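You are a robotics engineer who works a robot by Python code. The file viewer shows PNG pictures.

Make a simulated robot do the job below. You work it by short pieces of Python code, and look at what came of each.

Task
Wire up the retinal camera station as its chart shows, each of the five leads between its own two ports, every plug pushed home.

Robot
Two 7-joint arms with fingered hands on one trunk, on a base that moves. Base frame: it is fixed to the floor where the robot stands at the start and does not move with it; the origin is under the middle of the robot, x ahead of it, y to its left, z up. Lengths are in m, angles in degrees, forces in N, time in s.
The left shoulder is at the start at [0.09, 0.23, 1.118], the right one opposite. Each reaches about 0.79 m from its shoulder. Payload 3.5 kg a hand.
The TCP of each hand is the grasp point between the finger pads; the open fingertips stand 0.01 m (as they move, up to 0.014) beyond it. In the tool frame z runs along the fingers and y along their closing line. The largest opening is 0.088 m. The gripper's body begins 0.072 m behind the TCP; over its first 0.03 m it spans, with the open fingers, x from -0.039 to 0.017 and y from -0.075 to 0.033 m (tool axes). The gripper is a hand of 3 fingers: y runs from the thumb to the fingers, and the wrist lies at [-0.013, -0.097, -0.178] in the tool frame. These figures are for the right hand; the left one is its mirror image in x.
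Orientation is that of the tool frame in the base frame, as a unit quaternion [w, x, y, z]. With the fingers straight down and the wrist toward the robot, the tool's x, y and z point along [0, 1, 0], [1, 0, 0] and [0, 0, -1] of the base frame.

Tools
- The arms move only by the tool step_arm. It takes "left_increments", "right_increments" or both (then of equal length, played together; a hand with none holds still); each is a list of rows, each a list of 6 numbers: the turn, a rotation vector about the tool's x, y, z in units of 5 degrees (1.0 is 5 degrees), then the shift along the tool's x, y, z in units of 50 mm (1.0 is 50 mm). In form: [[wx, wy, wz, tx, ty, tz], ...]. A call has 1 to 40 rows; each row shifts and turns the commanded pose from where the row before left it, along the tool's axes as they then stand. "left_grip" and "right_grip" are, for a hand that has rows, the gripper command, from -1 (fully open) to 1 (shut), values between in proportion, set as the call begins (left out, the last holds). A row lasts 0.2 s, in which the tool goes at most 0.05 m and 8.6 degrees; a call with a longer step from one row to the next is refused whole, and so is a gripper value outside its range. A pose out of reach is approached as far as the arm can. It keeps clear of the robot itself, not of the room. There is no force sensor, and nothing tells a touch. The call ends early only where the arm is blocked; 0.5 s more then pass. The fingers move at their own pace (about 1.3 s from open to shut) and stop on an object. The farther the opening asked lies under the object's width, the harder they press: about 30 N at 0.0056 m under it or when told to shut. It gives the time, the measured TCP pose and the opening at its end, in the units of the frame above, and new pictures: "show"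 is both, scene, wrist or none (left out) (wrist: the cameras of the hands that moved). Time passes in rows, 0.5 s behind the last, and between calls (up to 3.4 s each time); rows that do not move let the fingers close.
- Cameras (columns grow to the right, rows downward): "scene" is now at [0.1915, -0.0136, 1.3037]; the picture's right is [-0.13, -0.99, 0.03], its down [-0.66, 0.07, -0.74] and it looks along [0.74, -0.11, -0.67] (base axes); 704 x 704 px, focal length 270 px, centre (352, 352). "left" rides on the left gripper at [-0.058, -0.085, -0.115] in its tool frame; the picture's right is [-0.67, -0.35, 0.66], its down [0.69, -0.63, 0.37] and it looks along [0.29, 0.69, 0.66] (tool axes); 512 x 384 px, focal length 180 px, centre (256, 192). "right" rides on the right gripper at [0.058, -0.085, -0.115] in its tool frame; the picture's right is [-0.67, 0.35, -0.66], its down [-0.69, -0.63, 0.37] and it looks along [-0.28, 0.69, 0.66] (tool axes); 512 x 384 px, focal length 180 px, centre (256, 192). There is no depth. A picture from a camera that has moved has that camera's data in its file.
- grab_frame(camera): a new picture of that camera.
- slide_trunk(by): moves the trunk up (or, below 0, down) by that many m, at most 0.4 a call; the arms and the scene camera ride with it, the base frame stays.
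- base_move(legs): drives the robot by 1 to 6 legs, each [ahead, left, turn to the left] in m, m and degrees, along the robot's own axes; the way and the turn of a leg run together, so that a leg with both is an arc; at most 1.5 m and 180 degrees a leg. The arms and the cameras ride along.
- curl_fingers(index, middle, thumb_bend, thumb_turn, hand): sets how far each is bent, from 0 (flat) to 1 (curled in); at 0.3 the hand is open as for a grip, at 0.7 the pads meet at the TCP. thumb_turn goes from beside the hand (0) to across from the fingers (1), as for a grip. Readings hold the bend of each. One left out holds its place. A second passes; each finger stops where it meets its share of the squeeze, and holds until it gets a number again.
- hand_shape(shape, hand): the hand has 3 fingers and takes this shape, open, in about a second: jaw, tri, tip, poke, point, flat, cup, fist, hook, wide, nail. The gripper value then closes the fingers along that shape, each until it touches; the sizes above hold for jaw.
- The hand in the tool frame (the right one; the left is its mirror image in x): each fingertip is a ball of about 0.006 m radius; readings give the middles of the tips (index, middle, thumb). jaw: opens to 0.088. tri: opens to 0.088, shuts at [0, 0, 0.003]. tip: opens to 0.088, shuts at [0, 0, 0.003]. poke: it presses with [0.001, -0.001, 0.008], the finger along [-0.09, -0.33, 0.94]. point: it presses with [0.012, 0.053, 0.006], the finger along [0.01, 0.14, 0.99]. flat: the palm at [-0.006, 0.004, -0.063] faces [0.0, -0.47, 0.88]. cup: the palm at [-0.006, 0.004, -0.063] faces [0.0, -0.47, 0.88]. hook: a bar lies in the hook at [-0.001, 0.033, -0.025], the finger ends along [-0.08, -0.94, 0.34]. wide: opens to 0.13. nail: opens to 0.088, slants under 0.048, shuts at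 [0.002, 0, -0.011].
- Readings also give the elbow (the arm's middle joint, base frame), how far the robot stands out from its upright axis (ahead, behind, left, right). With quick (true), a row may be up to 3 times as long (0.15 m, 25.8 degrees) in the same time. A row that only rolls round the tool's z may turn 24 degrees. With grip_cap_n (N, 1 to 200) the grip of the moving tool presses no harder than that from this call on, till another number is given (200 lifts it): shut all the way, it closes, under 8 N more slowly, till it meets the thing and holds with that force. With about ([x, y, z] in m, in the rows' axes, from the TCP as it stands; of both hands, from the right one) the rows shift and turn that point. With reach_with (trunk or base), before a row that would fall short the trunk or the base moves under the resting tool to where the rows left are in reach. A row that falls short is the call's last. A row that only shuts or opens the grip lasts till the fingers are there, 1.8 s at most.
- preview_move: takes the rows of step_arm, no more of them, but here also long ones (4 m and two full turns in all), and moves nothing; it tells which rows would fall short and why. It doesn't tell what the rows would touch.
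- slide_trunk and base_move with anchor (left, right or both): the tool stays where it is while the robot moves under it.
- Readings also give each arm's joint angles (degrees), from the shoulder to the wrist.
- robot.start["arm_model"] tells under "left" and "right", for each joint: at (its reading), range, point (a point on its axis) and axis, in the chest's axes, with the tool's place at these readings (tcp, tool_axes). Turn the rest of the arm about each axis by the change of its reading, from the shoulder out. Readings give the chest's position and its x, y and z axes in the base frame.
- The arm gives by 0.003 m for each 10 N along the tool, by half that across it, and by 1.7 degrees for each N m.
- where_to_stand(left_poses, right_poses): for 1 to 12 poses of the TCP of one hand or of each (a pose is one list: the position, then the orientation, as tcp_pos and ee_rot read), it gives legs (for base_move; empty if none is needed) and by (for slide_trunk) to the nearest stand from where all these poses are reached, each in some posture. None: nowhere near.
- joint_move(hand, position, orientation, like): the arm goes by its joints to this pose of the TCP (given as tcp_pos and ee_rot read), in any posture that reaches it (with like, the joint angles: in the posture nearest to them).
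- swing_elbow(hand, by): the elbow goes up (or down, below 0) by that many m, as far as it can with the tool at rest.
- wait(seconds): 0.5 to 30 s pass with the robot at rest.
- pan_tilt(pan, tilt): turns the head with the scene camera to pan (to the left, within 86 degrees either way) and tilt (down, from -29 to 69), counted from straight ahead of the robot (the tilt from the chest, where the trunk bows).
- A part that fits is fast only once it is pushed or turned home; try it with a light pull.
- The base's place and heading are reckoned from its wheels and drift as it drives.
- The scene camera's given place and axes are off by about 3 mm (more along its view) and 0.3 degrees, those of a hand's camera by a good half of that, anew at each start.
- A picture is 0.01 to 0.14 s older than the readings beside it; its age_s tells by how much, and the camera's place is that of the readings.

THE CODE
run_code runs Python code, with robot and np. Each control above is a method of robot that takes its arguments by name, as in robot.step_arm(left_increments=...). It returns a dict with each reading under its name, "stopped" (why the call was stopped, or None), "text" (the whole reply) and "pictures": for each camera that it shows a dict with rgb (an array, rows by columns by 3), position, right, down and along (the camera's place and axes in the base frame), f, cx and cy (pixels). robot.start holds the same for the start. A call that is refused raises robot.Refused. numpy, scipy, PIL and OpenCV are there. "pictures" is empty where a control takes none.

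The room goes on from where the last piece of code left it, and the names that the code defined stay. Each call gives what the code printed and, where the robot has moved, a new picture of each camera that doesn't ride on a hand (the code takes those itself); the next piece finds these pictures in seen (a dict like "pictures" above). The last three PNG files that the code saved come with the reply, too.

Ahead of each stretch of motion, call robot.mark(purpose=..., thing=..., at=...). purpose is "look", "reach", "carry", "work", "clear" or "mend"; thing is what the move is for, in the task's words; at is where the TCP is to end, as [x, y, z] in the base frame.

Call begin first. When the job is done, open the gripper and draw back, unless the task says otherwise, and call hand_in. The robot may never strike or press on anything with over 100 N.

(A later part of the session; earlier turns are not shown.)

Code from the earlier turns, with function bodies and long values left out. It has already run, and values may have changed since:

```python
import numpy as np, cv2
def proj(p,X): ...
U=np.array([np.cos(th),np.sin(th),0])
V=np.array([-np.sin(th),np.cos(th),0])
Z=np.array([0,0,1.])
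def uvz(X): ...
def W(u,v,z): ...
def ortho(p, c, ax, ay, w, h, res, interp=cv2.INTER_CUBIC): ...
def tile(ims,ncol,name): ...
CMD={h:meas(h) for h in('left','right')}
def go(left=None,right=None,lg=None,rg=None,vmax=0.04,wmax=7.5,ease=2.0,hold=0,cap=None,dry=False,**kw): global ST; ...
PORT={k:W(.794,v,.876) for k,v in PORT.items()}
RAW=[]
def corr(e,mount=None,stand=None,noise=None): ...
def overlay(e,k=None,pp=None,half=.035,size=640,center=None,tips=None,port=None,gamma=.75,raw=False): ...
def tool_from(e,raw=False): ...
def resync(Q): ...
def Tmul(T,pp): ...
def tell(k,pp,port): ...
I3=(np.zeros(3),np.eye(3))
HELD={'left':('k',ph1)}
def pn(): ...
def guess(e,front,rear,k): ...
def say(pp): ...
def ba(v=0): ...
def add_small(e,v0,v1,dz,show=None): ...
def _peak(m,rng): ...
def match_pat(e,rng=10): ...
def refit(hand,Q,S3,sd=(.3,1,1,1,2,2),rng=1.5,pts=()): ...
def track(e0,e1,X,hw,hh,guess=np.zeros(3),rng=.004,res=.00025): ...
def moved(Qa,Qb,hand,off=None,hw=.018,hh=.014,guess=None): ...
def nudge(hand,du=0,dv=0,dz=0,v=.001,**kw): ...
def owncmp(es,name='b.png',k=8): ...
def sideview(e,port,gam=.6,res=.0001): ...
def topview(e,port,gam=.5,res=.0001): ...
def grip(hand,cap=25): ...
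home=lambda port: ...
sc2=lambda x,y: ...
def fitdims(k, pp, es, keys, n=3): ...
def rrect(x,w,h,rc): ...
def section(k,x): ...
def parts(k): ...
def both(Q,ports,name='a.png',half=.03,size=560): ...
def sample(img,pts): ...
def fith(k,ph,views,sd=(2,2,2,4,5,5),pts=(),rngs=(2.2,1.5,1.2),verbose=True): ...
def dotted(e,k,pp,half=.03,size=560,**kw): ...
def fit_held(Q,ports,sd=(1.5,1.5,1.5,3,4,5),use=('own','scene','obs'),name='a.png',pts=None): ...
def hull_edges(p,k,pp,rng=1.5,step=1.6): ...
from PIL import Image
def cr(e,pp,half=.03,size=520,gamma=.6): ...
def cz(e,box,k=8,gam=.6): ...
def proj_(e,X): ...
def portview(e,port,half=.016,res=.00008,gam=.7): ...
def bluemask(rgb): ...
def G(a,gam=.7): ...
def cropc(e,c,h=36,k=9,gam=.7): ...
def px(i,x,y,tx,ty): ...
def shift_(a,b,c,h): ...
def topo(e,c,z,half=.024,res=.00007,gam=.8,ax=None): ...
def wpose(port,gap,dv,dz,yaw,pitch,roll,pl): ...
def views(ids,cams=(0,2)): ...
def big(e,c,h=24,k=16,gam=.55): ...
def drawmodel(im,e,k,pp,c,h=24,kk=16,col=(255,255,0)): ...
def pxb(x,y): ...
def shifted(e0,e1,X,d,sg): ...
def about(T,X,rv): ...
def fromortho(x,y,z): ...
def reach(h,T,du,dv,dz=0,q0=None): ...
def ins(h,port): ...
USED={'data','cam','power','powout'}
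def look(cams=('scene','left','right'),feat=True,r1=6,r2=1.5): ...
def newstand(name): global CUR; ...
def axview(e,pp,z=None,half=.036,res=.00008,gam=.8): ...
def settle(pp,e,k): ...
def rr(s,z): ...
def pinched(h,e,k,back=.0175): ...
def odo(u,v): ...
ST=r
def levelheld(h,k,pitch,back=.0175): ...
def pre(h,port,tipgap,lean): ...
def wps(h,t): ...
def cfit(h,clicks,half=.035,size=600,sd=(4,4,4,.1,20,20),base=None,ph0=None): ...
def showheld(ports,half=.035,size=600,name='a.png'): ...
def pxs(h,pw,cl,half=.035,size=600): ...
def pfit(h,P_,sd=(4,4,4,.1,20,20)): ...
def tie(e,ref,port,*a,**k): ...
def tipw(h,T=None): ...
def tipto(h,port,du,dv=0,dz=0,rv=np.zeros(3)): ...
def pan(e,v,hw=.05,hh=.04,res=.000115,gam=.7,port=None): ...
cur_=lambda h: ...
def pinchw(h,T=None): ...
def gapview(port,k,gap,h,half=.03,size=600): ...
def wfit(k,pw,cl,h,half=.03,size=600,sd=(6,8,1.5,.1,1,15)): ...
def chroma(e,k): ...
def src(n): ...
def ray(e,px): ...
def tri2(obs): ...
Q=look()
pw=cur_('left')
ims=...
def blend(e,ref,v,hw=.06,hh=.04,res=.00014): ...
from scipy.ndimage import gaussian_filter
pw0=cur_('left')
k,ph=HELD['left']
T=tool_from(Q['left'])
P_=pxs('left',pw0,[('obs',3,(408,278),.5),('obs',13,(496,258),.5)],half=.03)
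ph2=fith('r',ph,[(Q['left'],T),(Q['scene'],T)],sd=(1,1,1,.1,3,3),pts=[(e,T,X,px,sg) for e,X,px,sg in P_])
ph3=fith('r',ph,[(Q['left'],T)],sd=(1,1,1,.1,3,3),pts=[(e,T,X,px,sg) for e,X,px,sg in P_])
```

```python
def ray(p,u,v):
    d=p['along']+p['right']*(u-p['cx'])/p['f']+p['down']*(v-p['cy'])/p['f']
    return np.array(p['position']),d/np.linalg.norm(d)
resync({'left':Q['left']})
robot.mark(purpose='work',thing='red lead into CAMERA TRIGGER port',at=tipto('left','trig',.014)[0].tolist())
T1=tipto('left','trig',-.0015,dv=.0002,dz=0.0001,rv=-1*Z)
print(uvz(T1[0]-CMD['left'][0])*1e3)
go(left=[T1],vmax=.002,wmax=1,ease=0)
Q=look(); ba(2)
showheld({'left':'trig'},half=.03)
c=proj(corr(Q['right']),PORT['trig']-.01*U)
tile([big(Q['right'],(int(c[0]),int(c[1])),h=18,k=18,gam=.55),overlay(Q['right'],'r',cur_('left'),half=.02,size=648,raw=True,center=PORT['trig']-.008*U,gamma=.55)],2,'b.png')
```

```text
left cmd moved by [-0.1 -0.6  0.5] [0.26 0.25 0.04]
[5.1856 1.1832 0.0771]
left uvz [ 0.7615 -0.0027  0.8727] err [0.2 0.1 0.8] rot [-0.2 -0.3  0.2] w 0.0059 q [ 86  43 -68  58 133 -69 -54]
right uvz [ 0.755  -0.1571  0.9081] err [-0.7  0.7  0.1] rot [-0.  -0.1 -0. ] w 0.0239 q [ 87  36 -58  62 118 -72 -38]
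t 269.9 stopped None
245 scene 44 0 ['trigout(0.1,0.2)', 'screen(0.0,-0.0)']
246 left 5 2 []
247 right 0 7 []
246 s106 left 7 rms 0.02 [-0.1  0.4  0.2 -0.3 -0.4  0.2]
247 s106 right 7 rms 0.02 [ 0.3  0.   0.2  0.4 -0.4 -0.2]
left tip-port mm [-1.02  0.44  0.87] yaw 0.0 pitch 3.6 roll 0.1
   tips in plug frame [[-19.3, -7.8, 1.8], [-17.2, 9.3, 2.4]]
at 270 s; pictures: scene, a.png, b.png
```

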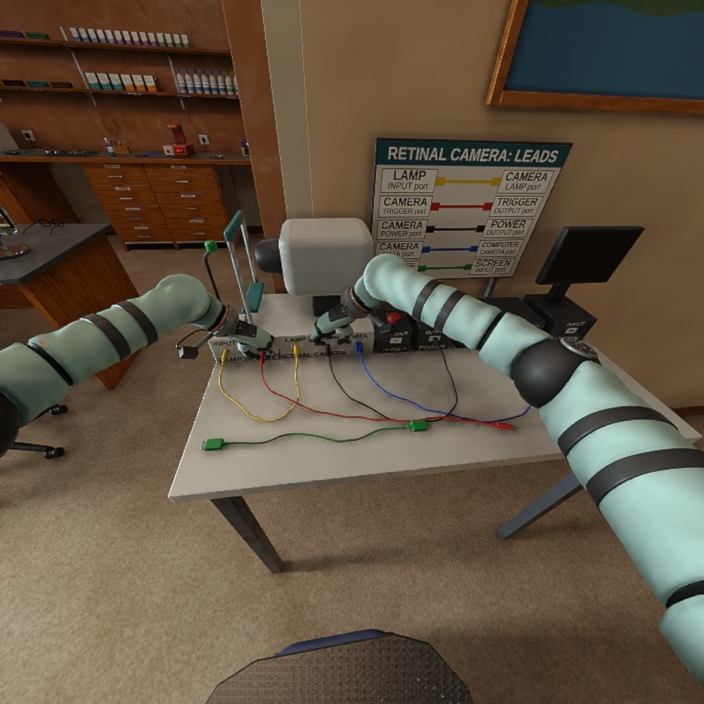

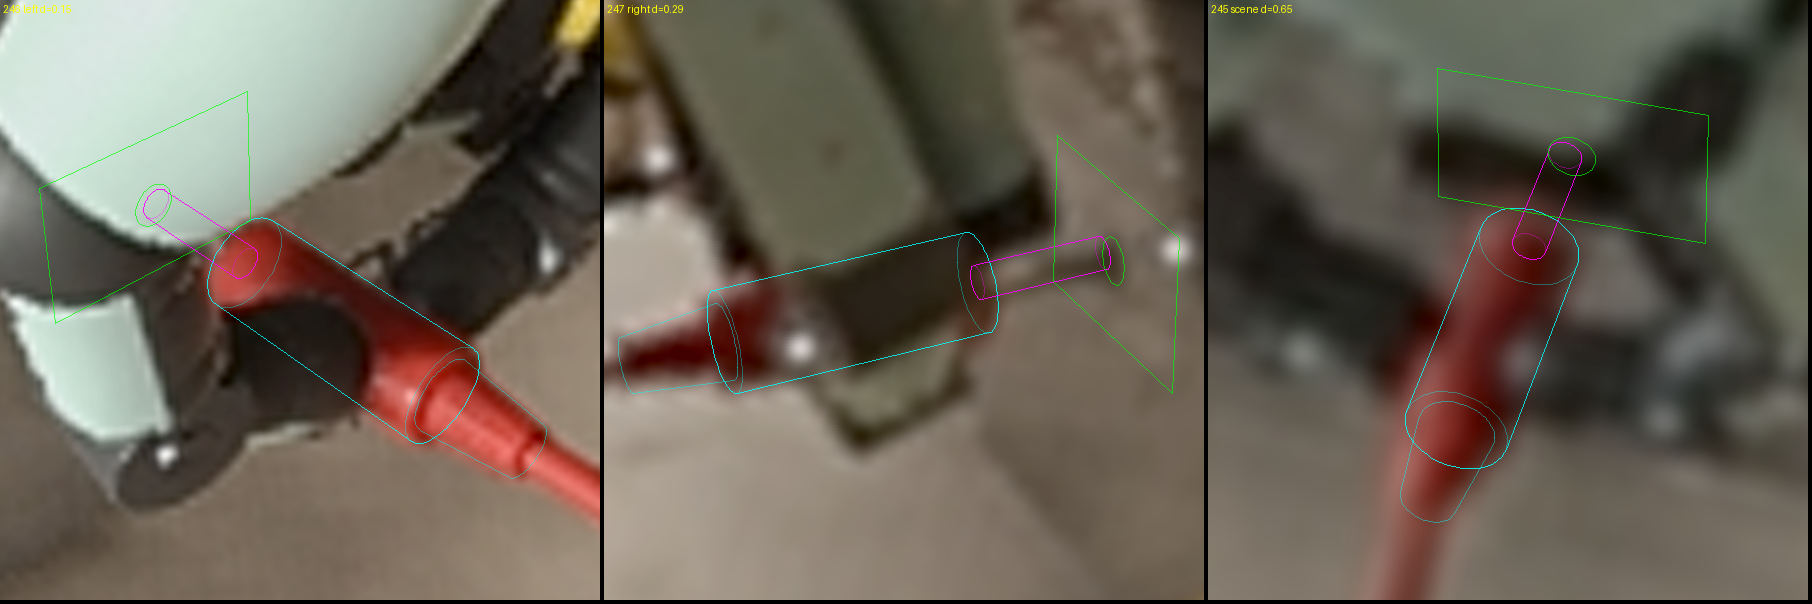

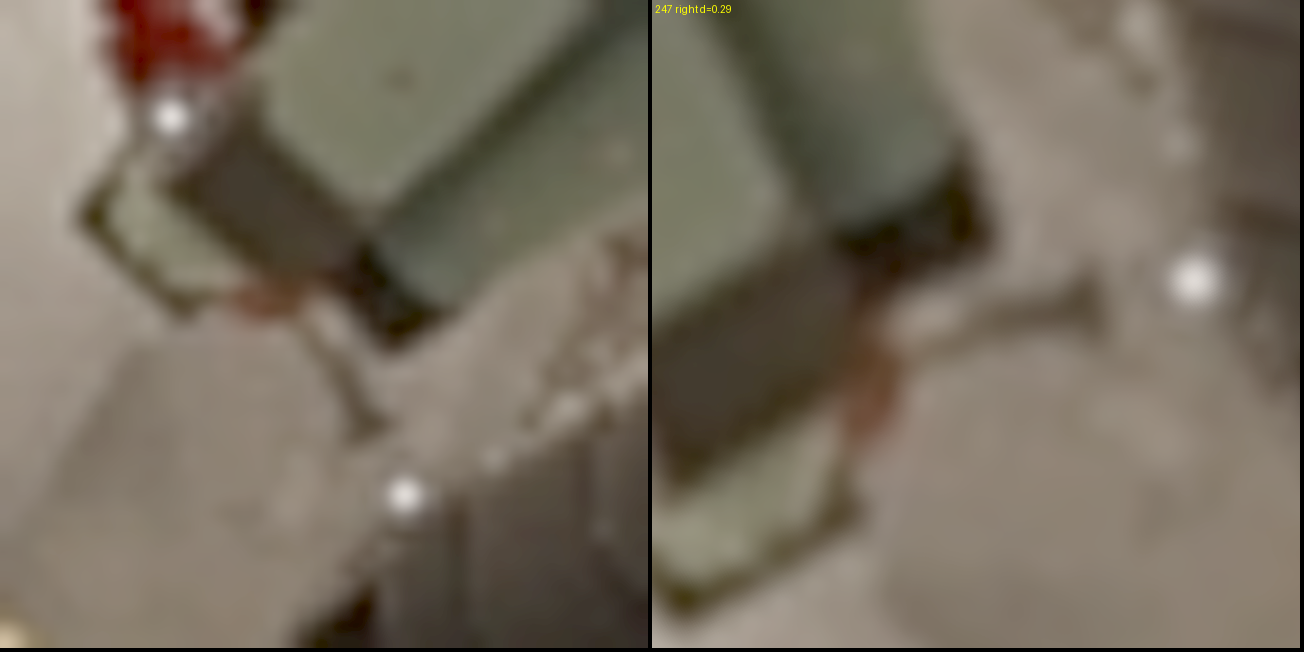

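```python
Qa=Q
p,R=CMD['left']
go(left=[(p-.0008*Z-.0004*V+.0002*U,R),(p-.0006*Z-.0004*V+.005*U,R)],vmax=.001,ease=0)
Q=look(); ba(2)
showheld({'left':'trig'},half=.03)
c=proj(corr(Q['right']),PORT['trig']-.01*U)
tile([overlay(q['right'],'r',cur_('left'),half=.02,size=600,raw=True,center=PORT['trig']-.008*U,gamma=.55) for q in (Qa,Q)]+owncmp([Qa['left'],Q['left']]),2,'b.png')
```

```text
left uvz [ 0.767  -0.0019  0.873 ] err [0.8 1.2 1.7] rot [-0.1 -0.3  0.2] w 0.006 q [ 87  42 -67  56 133 -70 -55]
right uvz [ 0.7548 -0.1573  0.9082] err [-0.9  0.6  0.2] rot [-0.  -0.1 -0. ] w 0.0239 q [ 87  36 -58  62 118 -72 -38]
t 271.2 stopped None
248 scene 44 0 ['trigout(0.1,0.2)', 'screen(0.1,0.1)']
249 left 5 2 []
250 right 0 7 []
249 s107 left 7 rms 0.03 [ 0.3 -0.2  0.1  0.8  1.   0.2]
250 s107 right 7 rms 0.02 [ 0.4  0.   0.2  0.3 -0.4 -0.3]
left tip-port mm [3.92 0.43 0.28] yaw 0.1 pitch 3.6 roll 0.2
   tips in plug frame [[-19.3, -7.8, 1.8], [-18.4, 8.9, 2.7]]
at 271 s; pictures: scene, a.png, b.png
```

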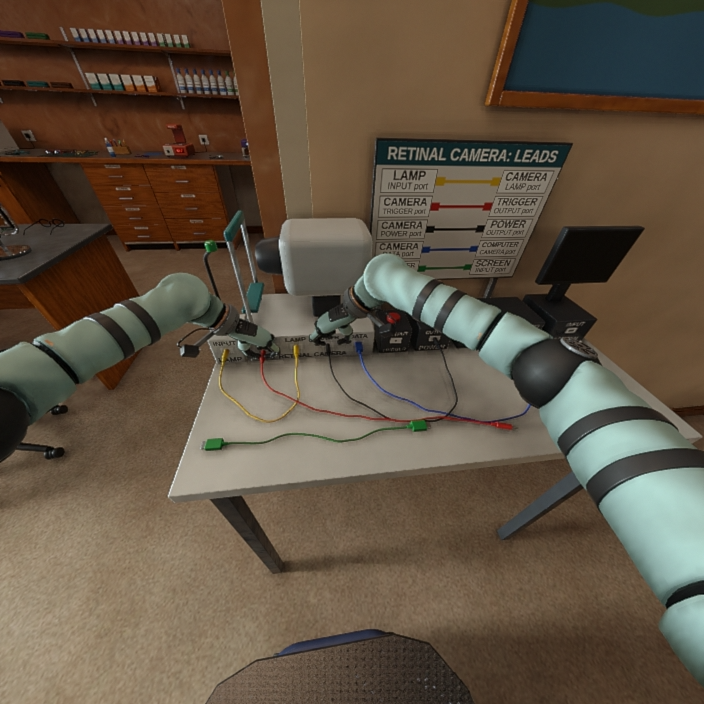

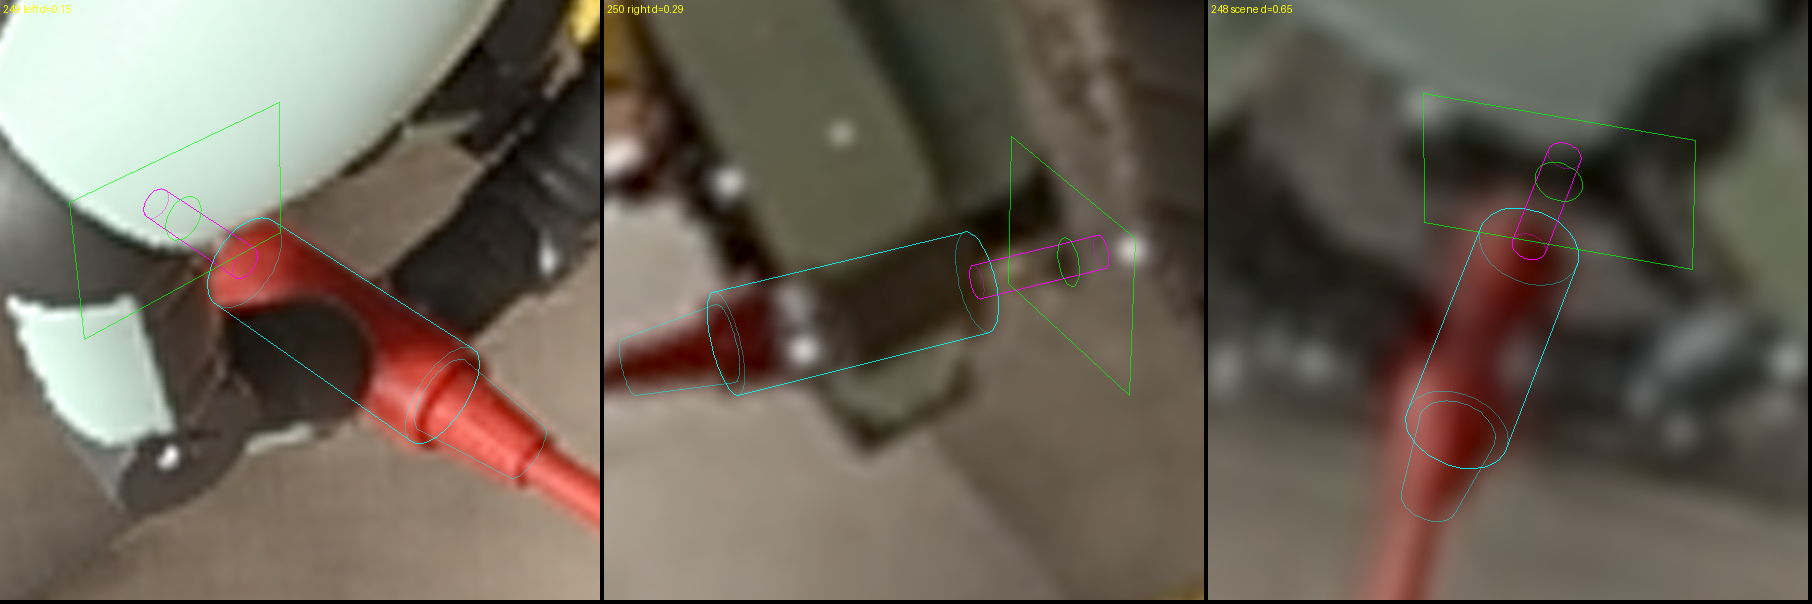

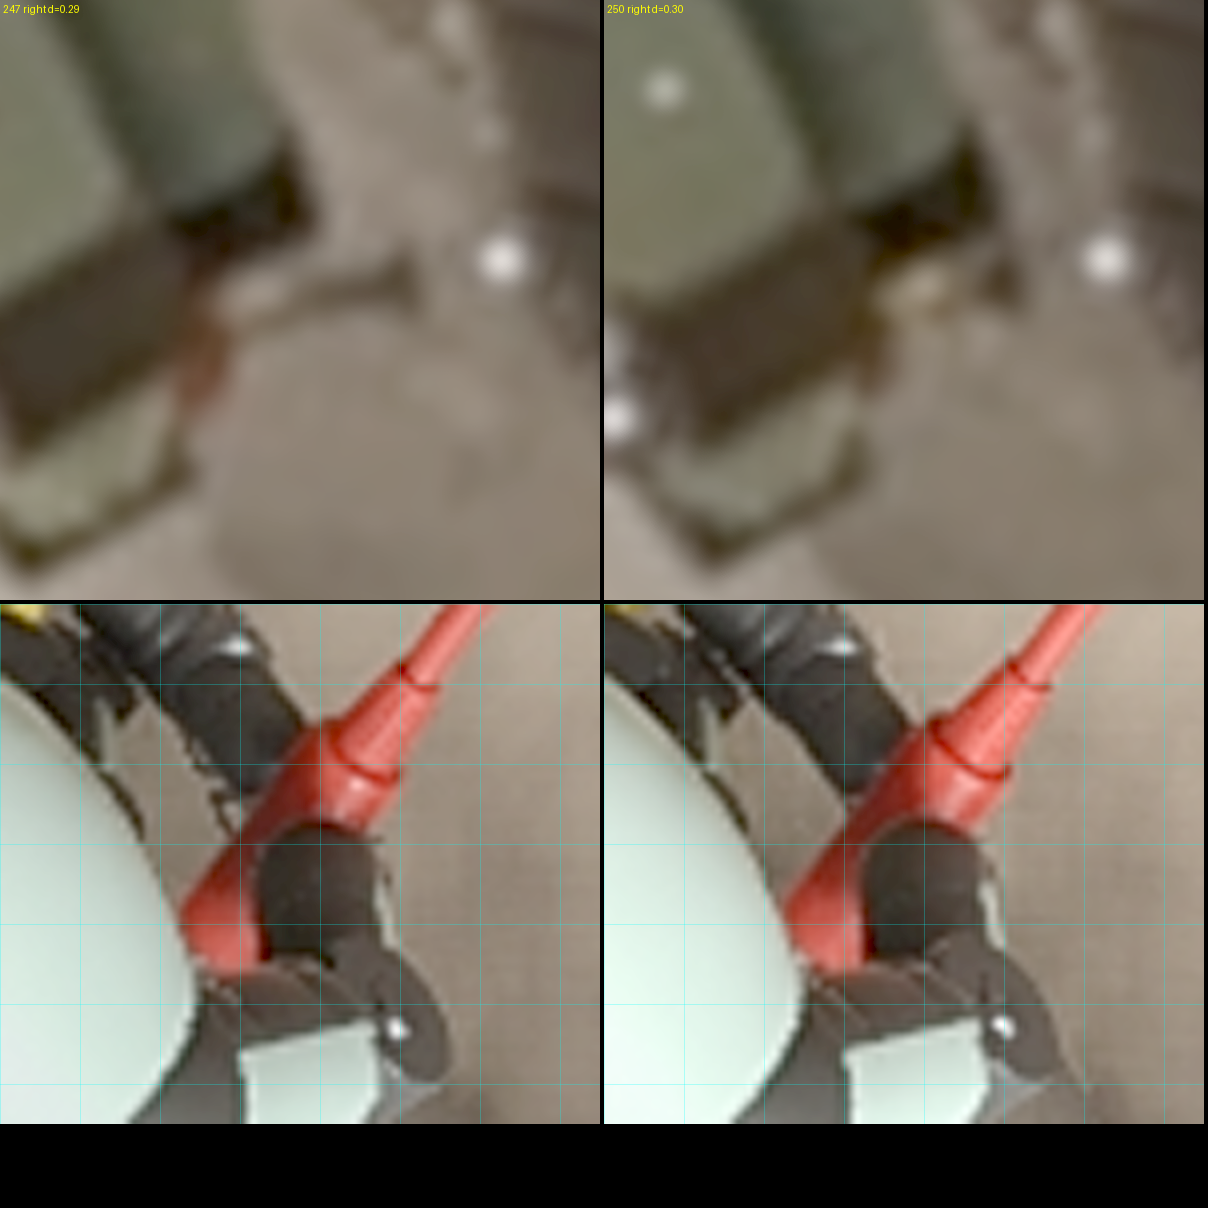

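```python
Qa=Q
p,R=CMD['left']
T2=about((p+.010*U+.0016*Z-.0002*V,R),pinchw('left')+.010*U,-1.0*V)
T3=(T2[0]+.004*U,T2[1])
go(left=[T2,T3],lg=1,cap=25,vmax=.002,wmax=1,ease=0)
Q=look(); ba(2)
showheld({'left':'trig'},half=.03)
tile(gapview('trig','r',0,'left'),3,'b.png')
```

```text
left uvz [ 0.7778 -0.0035  0.8741] err [-2.5 -0.2  1.1] rot [-0.3 -0.1 -0.2] w 0.0048 q [ 87  39 -66  50 134 -72 -58]
right uvz [ 0.7542 -0.1571  0.9088] err [-1.4  0.7  0.8] rot [-0.  -0.2 -0. ] w 0.0239 q [ 87  36 -58  61 118 -72 -38]
t 273.2 stopped None
251 scene 44 0 ['trigout(0.2,0.2)', 'screen(-0.0,0.0)']
252 left 1 3 []
253 right 0 7 []
252 s108 left 4 rms 0.02 [ 0.1  0.2 -0.4 -0.3 -0.2  0.5]
253 s108 right 7 rms 0.03 [-0.4 -0.1 -0.6  0.1  0.3 -0.2]
left tip-port mm [14.27 -0.83  2.06] yaw -0.3 pitch 4.5 roll 0.0
   tips in plug frame [[-19.3, -7.8, 1.8], [-20.1, 7.6, 1.6]]
at 273 s; pictures: scene, a.png, b.png
```

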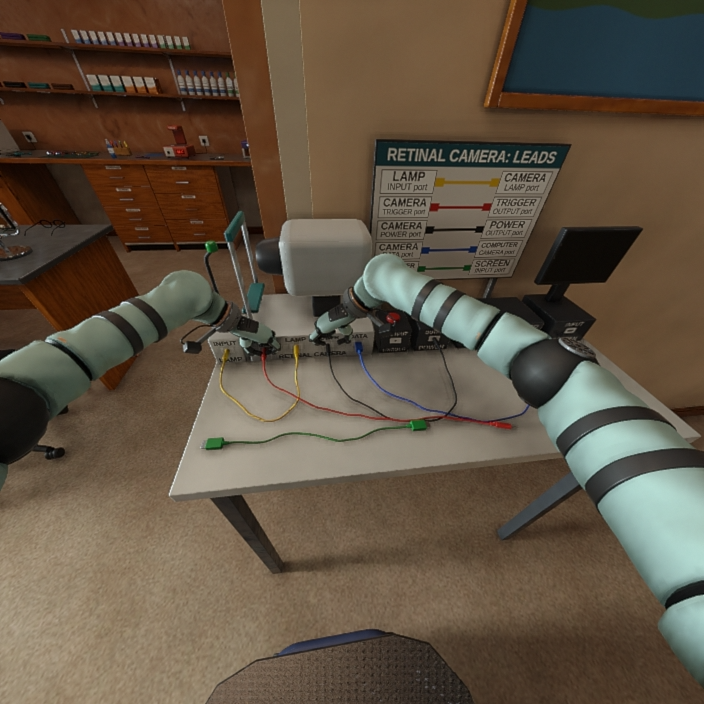

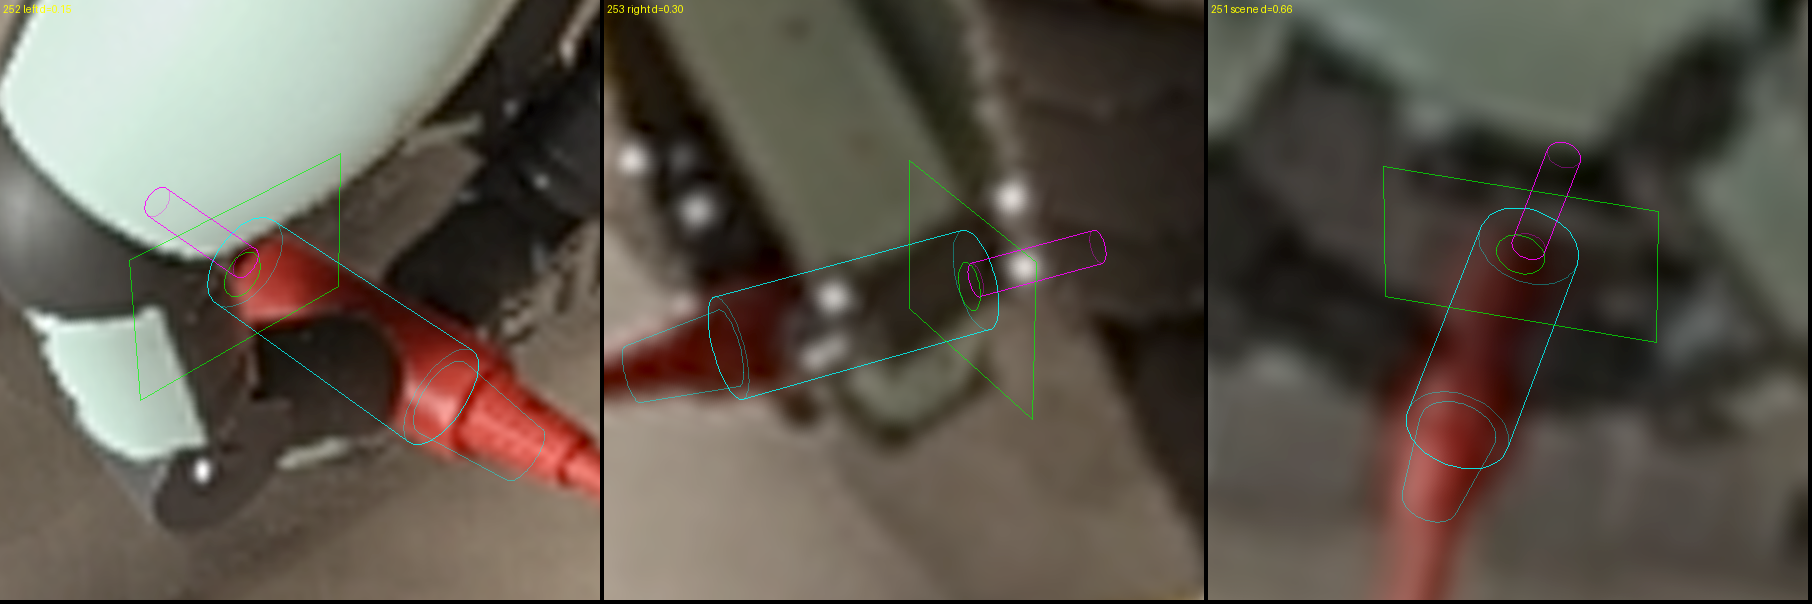

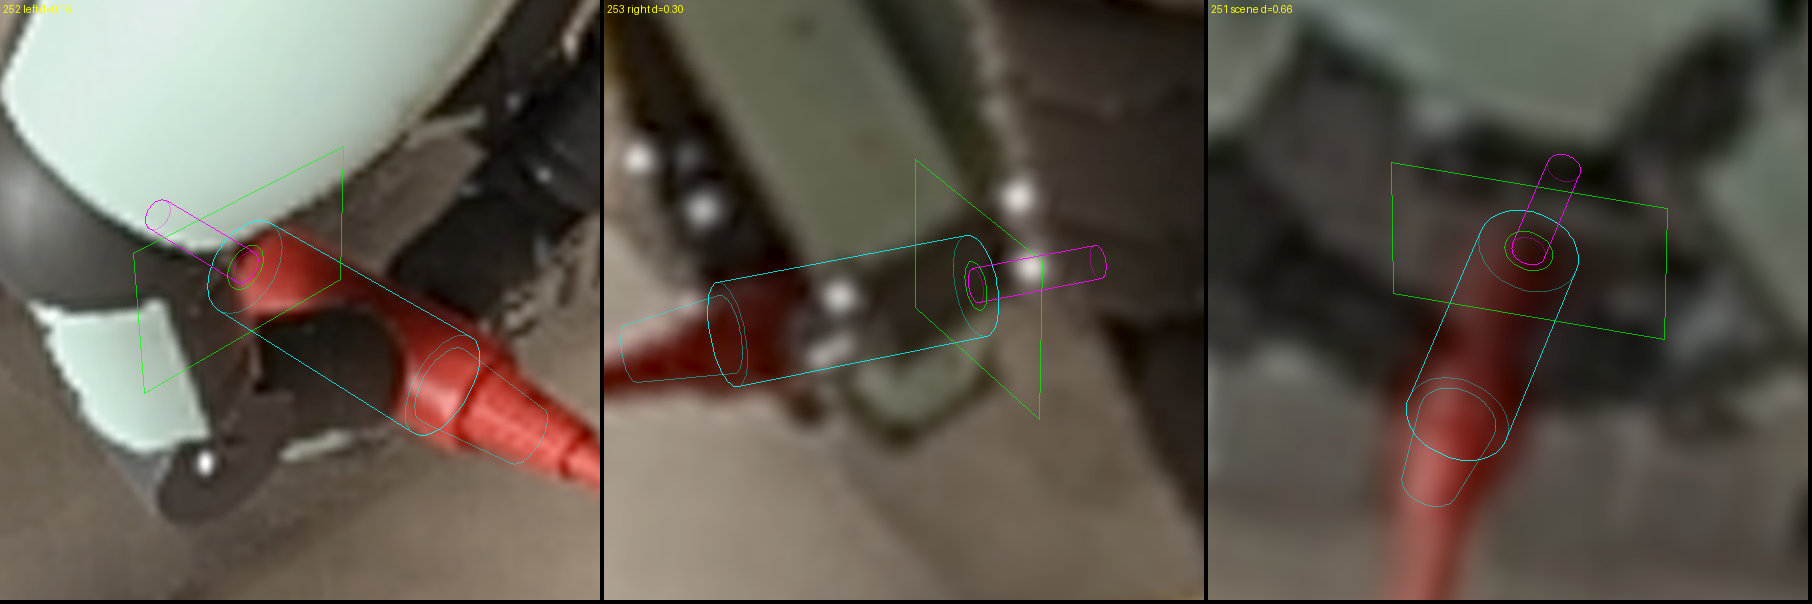

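```python
Qa=Q
nudge('left',du=.004,dv=.0003,v=.002)
Q=look(); ba(2)
tile(gapview('trig','r',0,'left'),3,'b.png')
print(np.round(np.array(ST['left_fingertips'])*1e3,1))
```

```text
left uvz [ 0.7805 -0.0032  0.8737] err [-3.8 -0.2  0.7] rot [-0.3 -0.1 -0.1] w 0.0047 q [ 88  38 -66  48 134 -73 -59]
right uvz [ 0.754  -0.1572  0.909 ] err [-1.7  0.7  1. ] rot [-0.  -0.2 -0. ] w 0.0239 q [ 87  36 -58  61 118 -72 -38]
t 274.2 stopped None
254 scene 43 0 ['trigout(0.2,0.2)', 'screen(0.1,0.0)']
255 left 0 3 []
256 right 0 7 []
255 s109 left 3 rms 0.05 [ 1.   0.4  0.3 -0.  -0.7  0.2]
256 s109 right 7 rms 0.02 [-0.4 -0.2 -0.6  0.1  0.3 -0.3]
[[ -3.5   7.  -11.6]
 [  7.2  -1.8 -50.1]
 [ -4.8  -8.4 -11.6]]
at 274 s; pictures: scene, b.png
```

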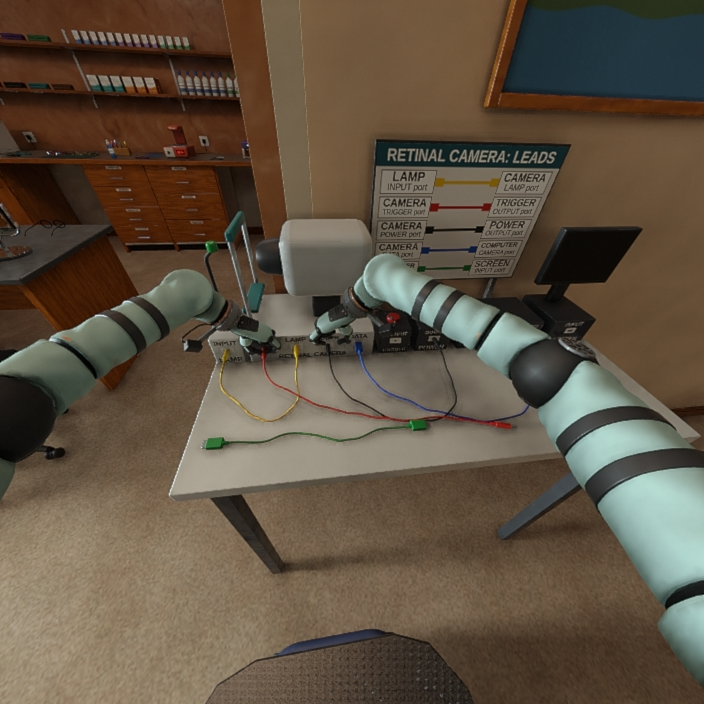

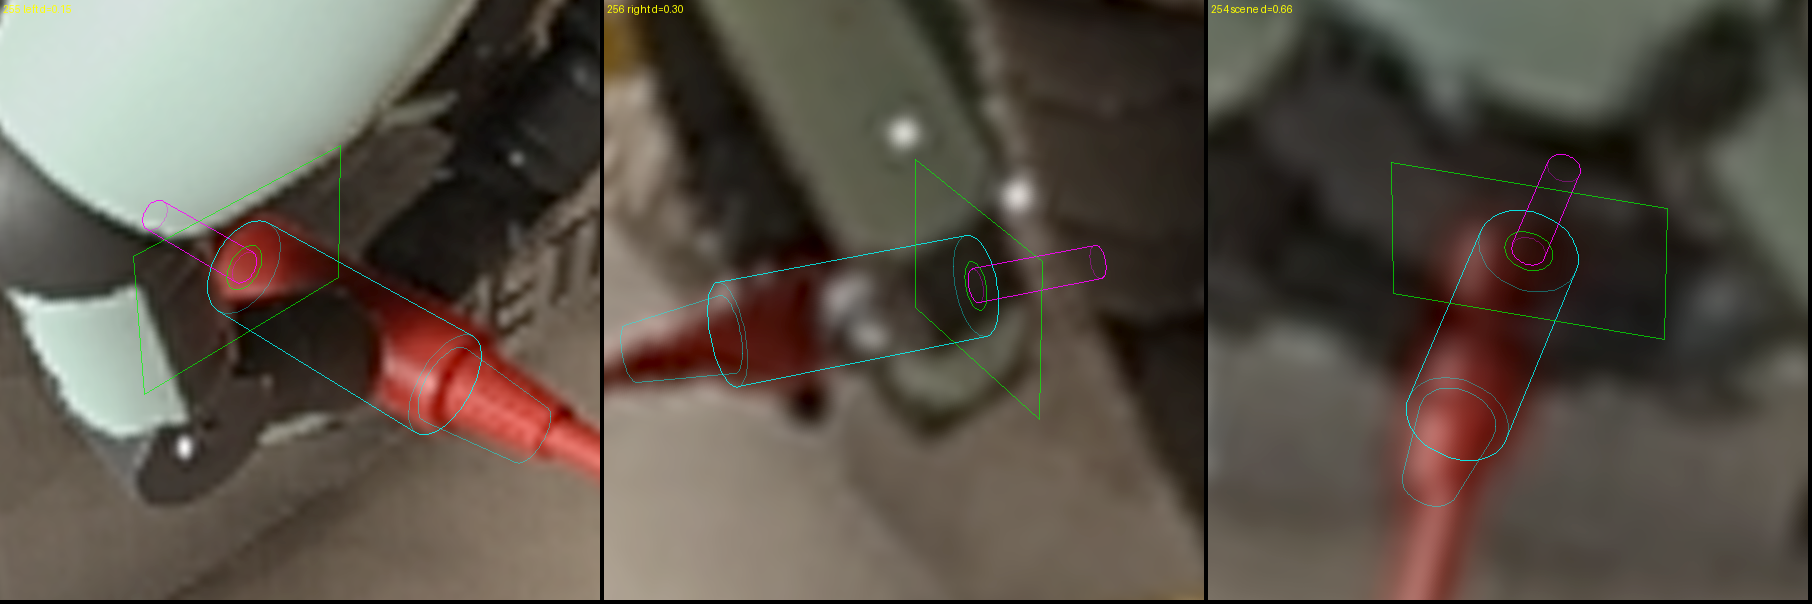

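```python
Qb=Q
nudge('left',du=.0035,dv=.0002,v=.002)
Q=look(); ba(2)
tile(gapview('trig','r',0,'left')+[pan(q['left'],.0,.06,.04,.0002) for q in (Qa,Qb,Q)],3,'b.png')
print(np.round(np.array(ST['left_fingertips'])*1e3,1))
```

```text
left uvz [ 0.7818 -0.0036  0.8743] err [-6.1 -0.7  1.3] rot [-0.1 -0.3 -0.4] w 0.0047 q [ 88  37 -66  46 135 -74 -60]
right uvz [ 0.7528 -0.1566  0.9097] err [-2.9  1.3  1.7] rot [-0.  -0.2 -0. ] w 0.0239 q [ 87  35 -58  61 118 -72 -38]
t 274.9 stopped None
257 scene 44 0 ['trigout(0.0,0.1)', 'screen(-0.1,-0.1)']
258 left 1 3 []
259 right 0 7 []
258 s110 left 4 rms 0.03 [-1.   0.1 -0.6 -1.1 -0.2 -1.1]
259 s110 right 7 rms 0.02 [-0.2 -0.4 -0.3  0.2  0.1 -0.4]
[[ -3.5   7.  -11.6]
 [  7.2  -1.8 -50.1]
 [ -6.8  -9.3 -11.1]]
at 275 s; pictures: scene, b.png
```

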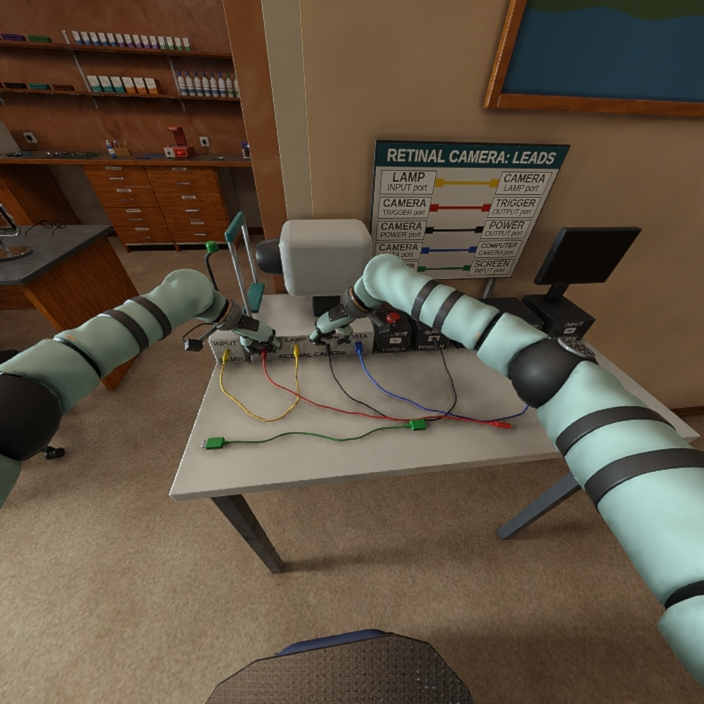

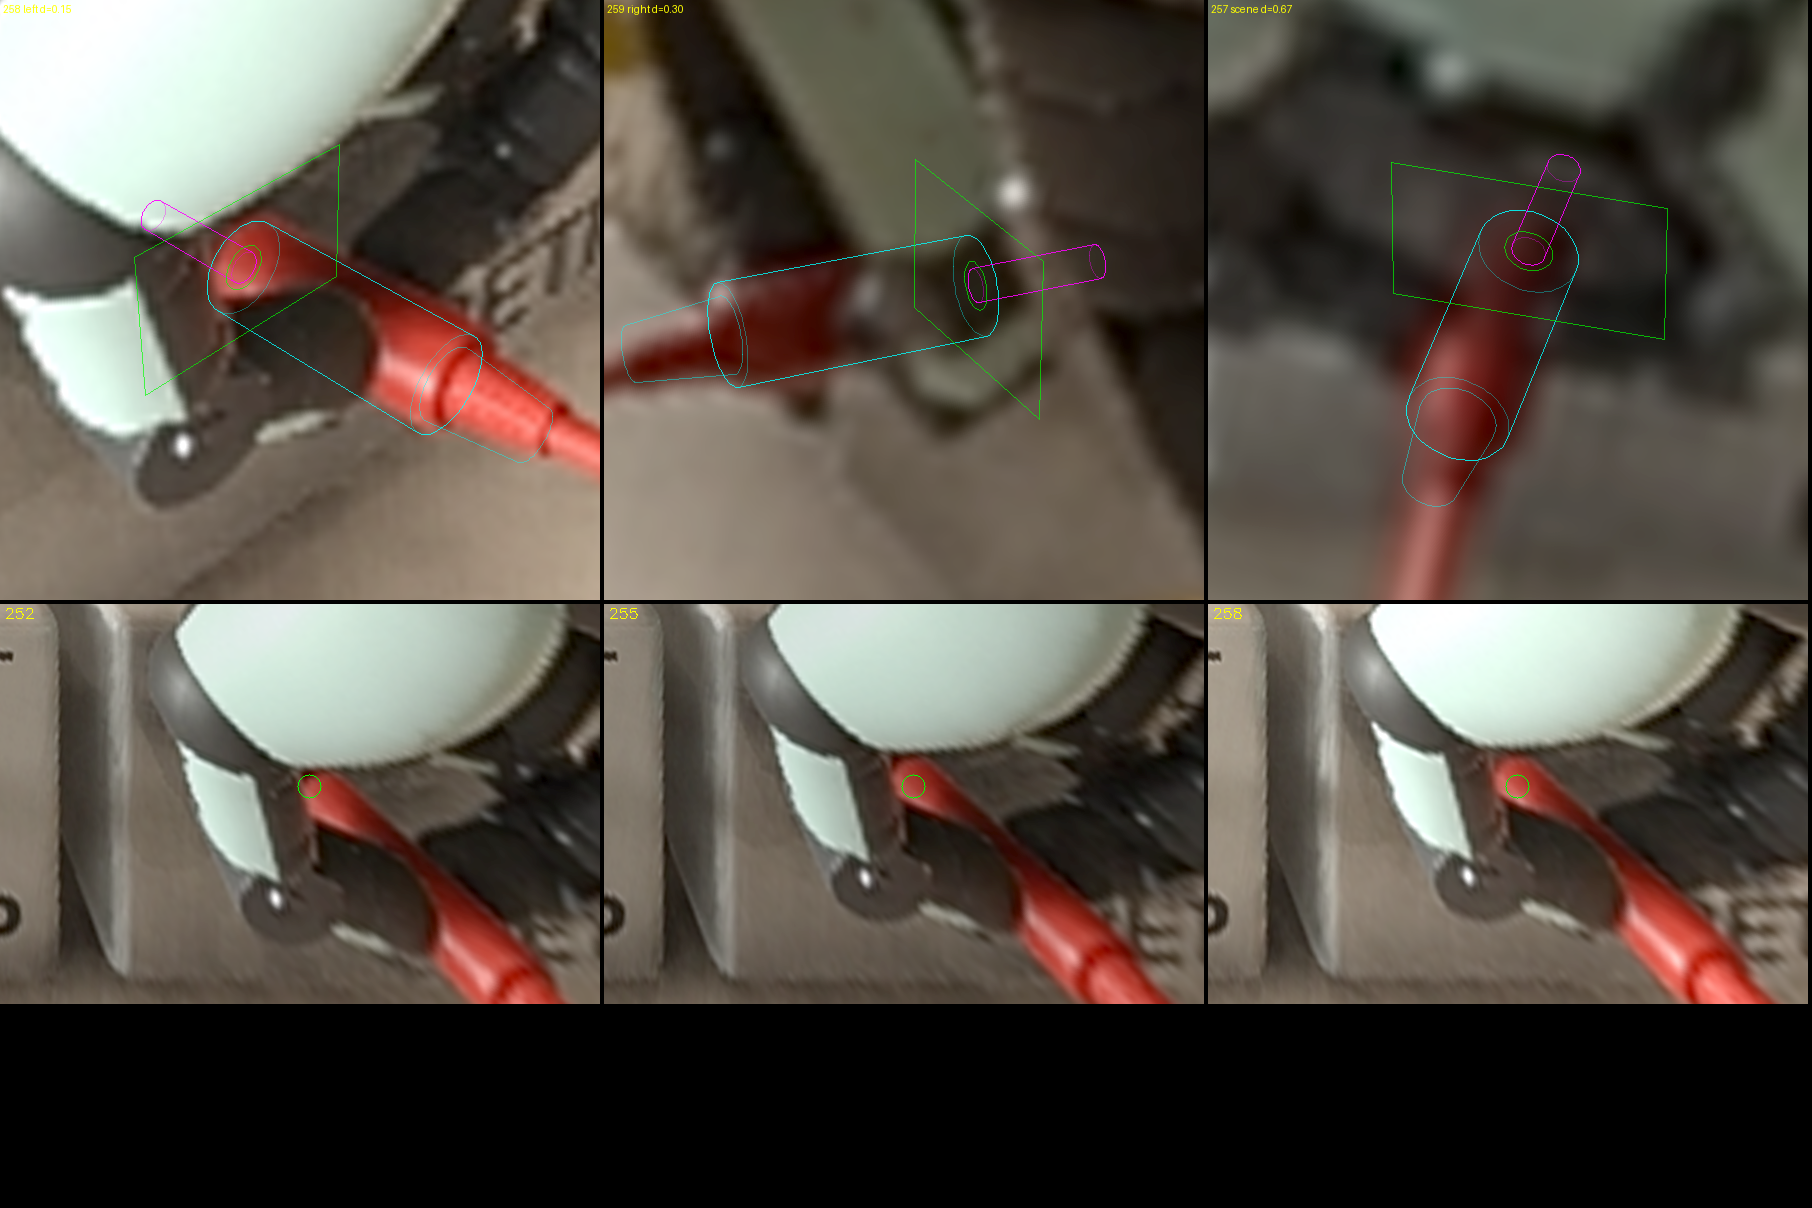

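```python
nudge('left',du=-.0065,dv=.0005,v=.003)
Qc=look(); ba(2); v1=gapview('trig','r',0,'left') if False else None
Q=Qc; v1=gapview('trig','r',0,'left')
p,R=CMD['left']
go(left=[(p,R)],lg=1,cap=3,ease=0)
nudge('left',du=-.0045,v=.0015)
Q=look(); ba(2)
tile(v1+gapview('trig','r',0,'left'),3,'b.png')
print(np.round(np.array(ST['left_fingertips'])*1e3,1))
```

```text
left uvz [ 0.7807 -0.0021  0.8746] err [-0.7  0.2  1.6] rot [-0.2 -0.4 -0.1] w 0.0042 q [ 87  39 -66  49 134 -72 -58]
right uvz [ 0.7552 -0.1577  0.9069] err [-0.5  0.2 -1.1] rot [ 0.1 -0.1 -0.1] w 0.0239 q [ 87  36 -58  61 118 -72 -38]
t 275.8 stopped None
260 scene 44 0 ['trigout(0.2,0.2)', 'screen(-0.0,-0.1)']
261 left 1 3 []
262 right 0 7 []
261 s111 left 4 rms 0.03 [ 0.4 -0.   0.2 -0.3 -0.3 -0. ]
262 s111 right 7 rms 0.02 [-0.8  0.5 -0.4  0.   0.6  0.4]
left uvz [ 0.7816 -0.0023  0.8747] err [ 0.3 -0.   1.7] rot [-0.2 -0.3  0. ] w 0.0052 q [ 87  39 -66  49 134 -72 -58]
right uvz [ 0.7556 -0.1573  0.908 ] err [-0.1  0.6 -0. ] rot [ 0.1 -0.1 -0.1] w 0.0239 q [ 87  36 -58  61 118 -72 -38]
t 276.5 stopped None
left uvz [ 0.7775 -0.0028  0.8754] err [ 0.7 -0.5  2.4] rot [-0.3 -0.3  0.1] w 0.0066 q [ 87  40 -66  52 133 -71 -57]
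right uvz [ 0.7557 -0.1577  0.908 ] err [-0.   0.1 -0. ] rot [-0.   0.  -0.1] w 0.0239 q [ 87  36 -58  62 118 -72 -38]
t 278.3 stopped None
263 scene 44 0 ['trigout(-0.1,0.2)', 'screen(-0.1,-0.0)']
264 left 1 3 []
265 right 0 7 []
264 s113 left 4 rms 0.02 [ 0.1 -0.5 -0.5 -1.   0.   1. ]
265 s113 right 7 rms 0.02 [-0.8  0.5 -0.4 -0.1  0.6  0.5]
[[ -2.8   8.7 -10.2]
 [  7.5  -2.5 -45.3]
 [ -3.  -10.1 -11.3]]
at 278 s; pictures: scene, b.png
```

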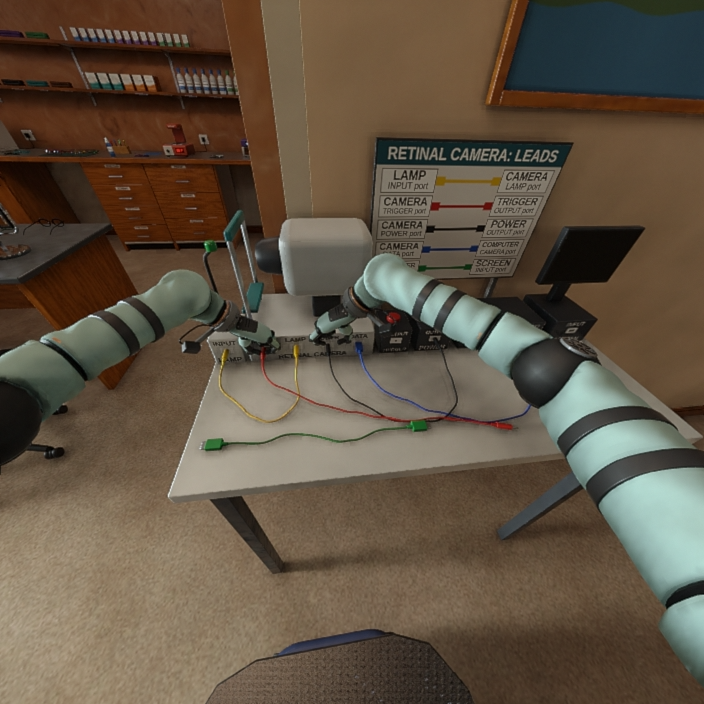

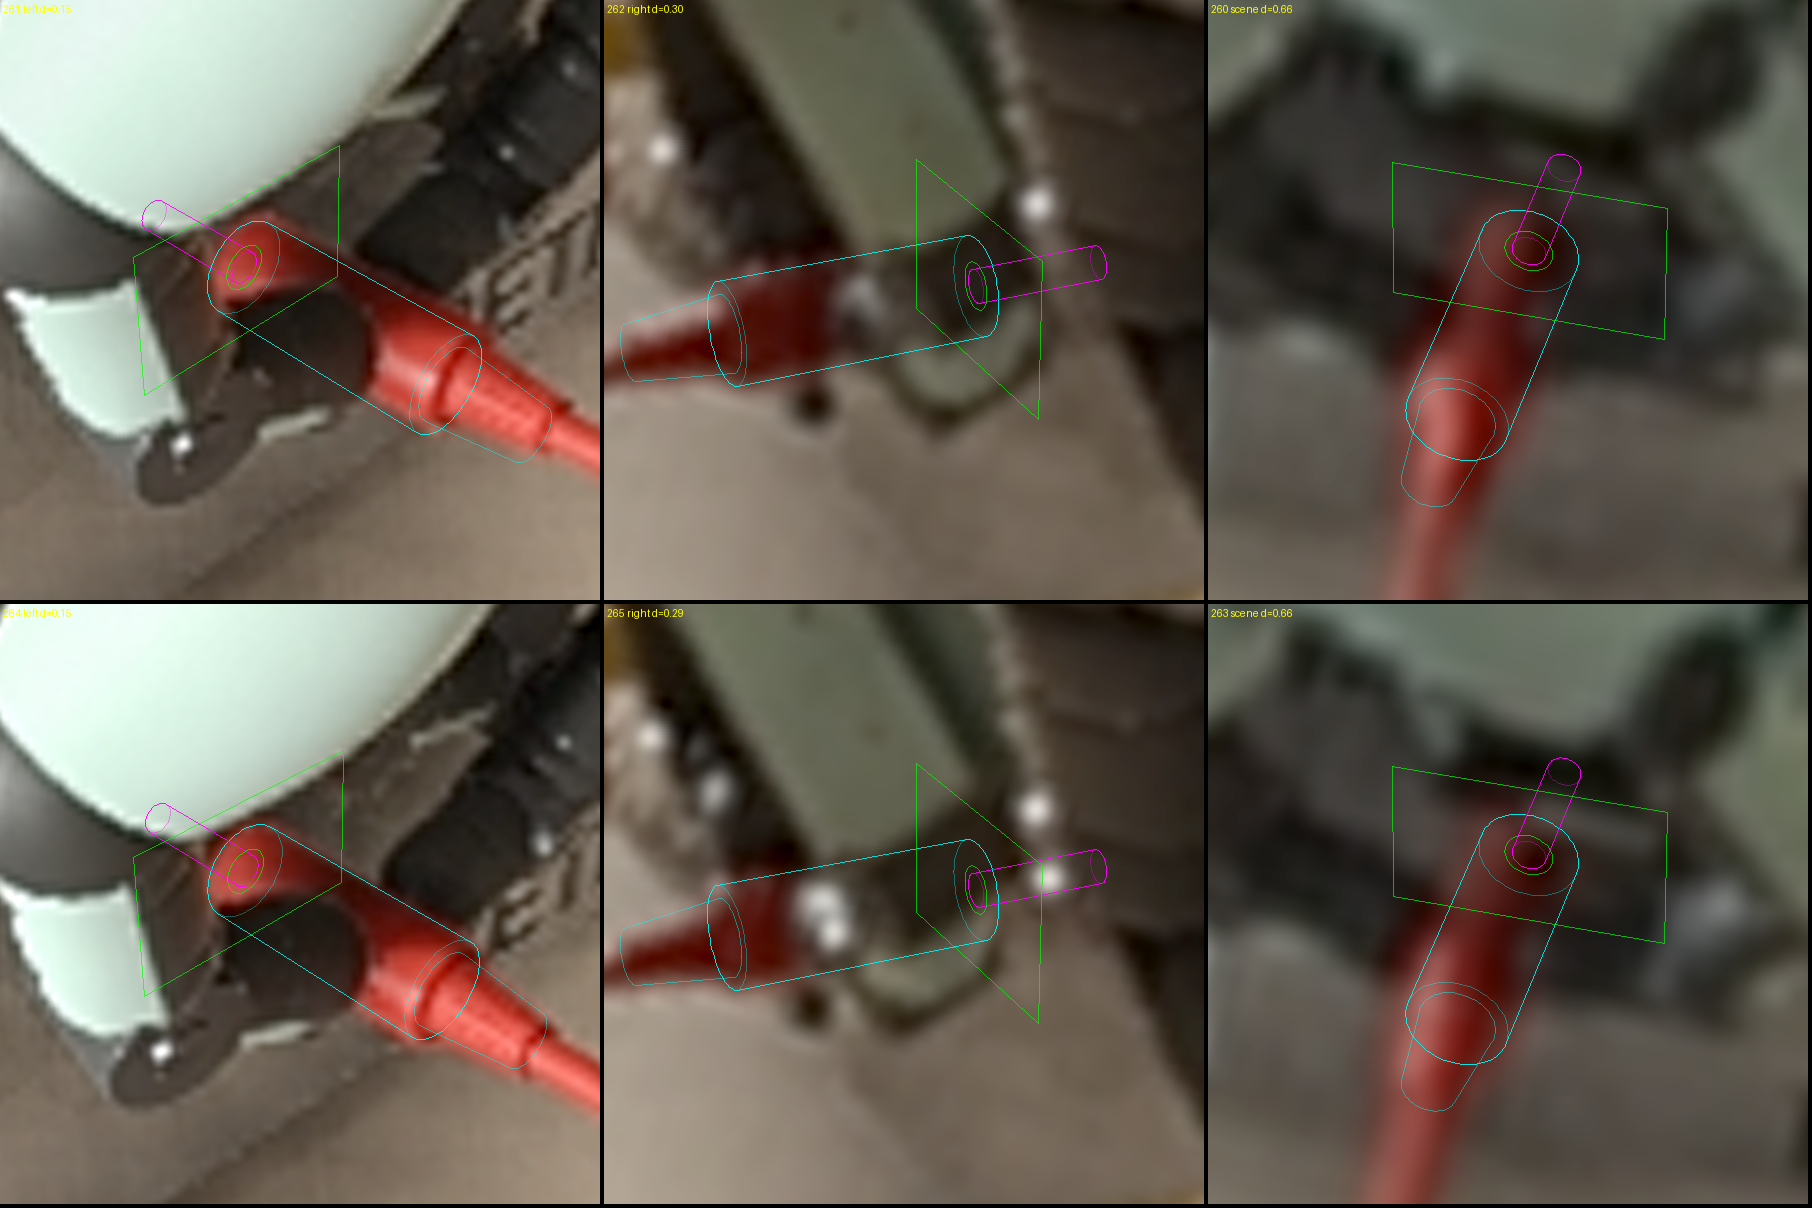

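```python
USED.add('trig'); HELD.clear(); resync(Q)
e=Q['scene']
pr=guess(e,(512,427),(497,425.5),'r'); say(pr)
pr=settle(fith('r',pr,[(e,I3)],sd=(3,3,.1,.1,.1,8)),e,'r'); say(pr)
tile([overlay(e,'r',pr,half=.06,size=700),axview(e,pr,half=.06,res=.00012),G(ortho(corr(e),W(.64,-.35,.843),-V,-U,.9,.34,.0005))],2,'a.png')
Image.open('a.png').size
tile([overlay(e,'r',pr,half=.06,size=700),axview(e,pr,half=.06,res=.00012)],2,'a.png')
G(ortho(corr(e),W(.64,-.33,.843),-V,-U,.94,.34,.0005)).save('b.png')
```

```text
left cmd moved by [ 0.4 -0.5  1.6] [-0.19 -0.08  0.04]
right cmd moved by [ 1.   0.1 -0.4] [0.   0.02 0.05]
front [ 0.548  -0.498   0.8452] heading -102.9 pitch 0.0 roll 0.0
change [-0.69 -0.62 -0.    0.    0.   -3.01] +- [0.61 0.43 0.1  0.1  0.1  1.09] tip sd [0.64 0.1 ] n [29] med [0.26]
front [ 0.5475 -0.4972  0.8452] heading -105.9 pitch -0.0 roll 0.0
at 278 s; pictures: b.png
```

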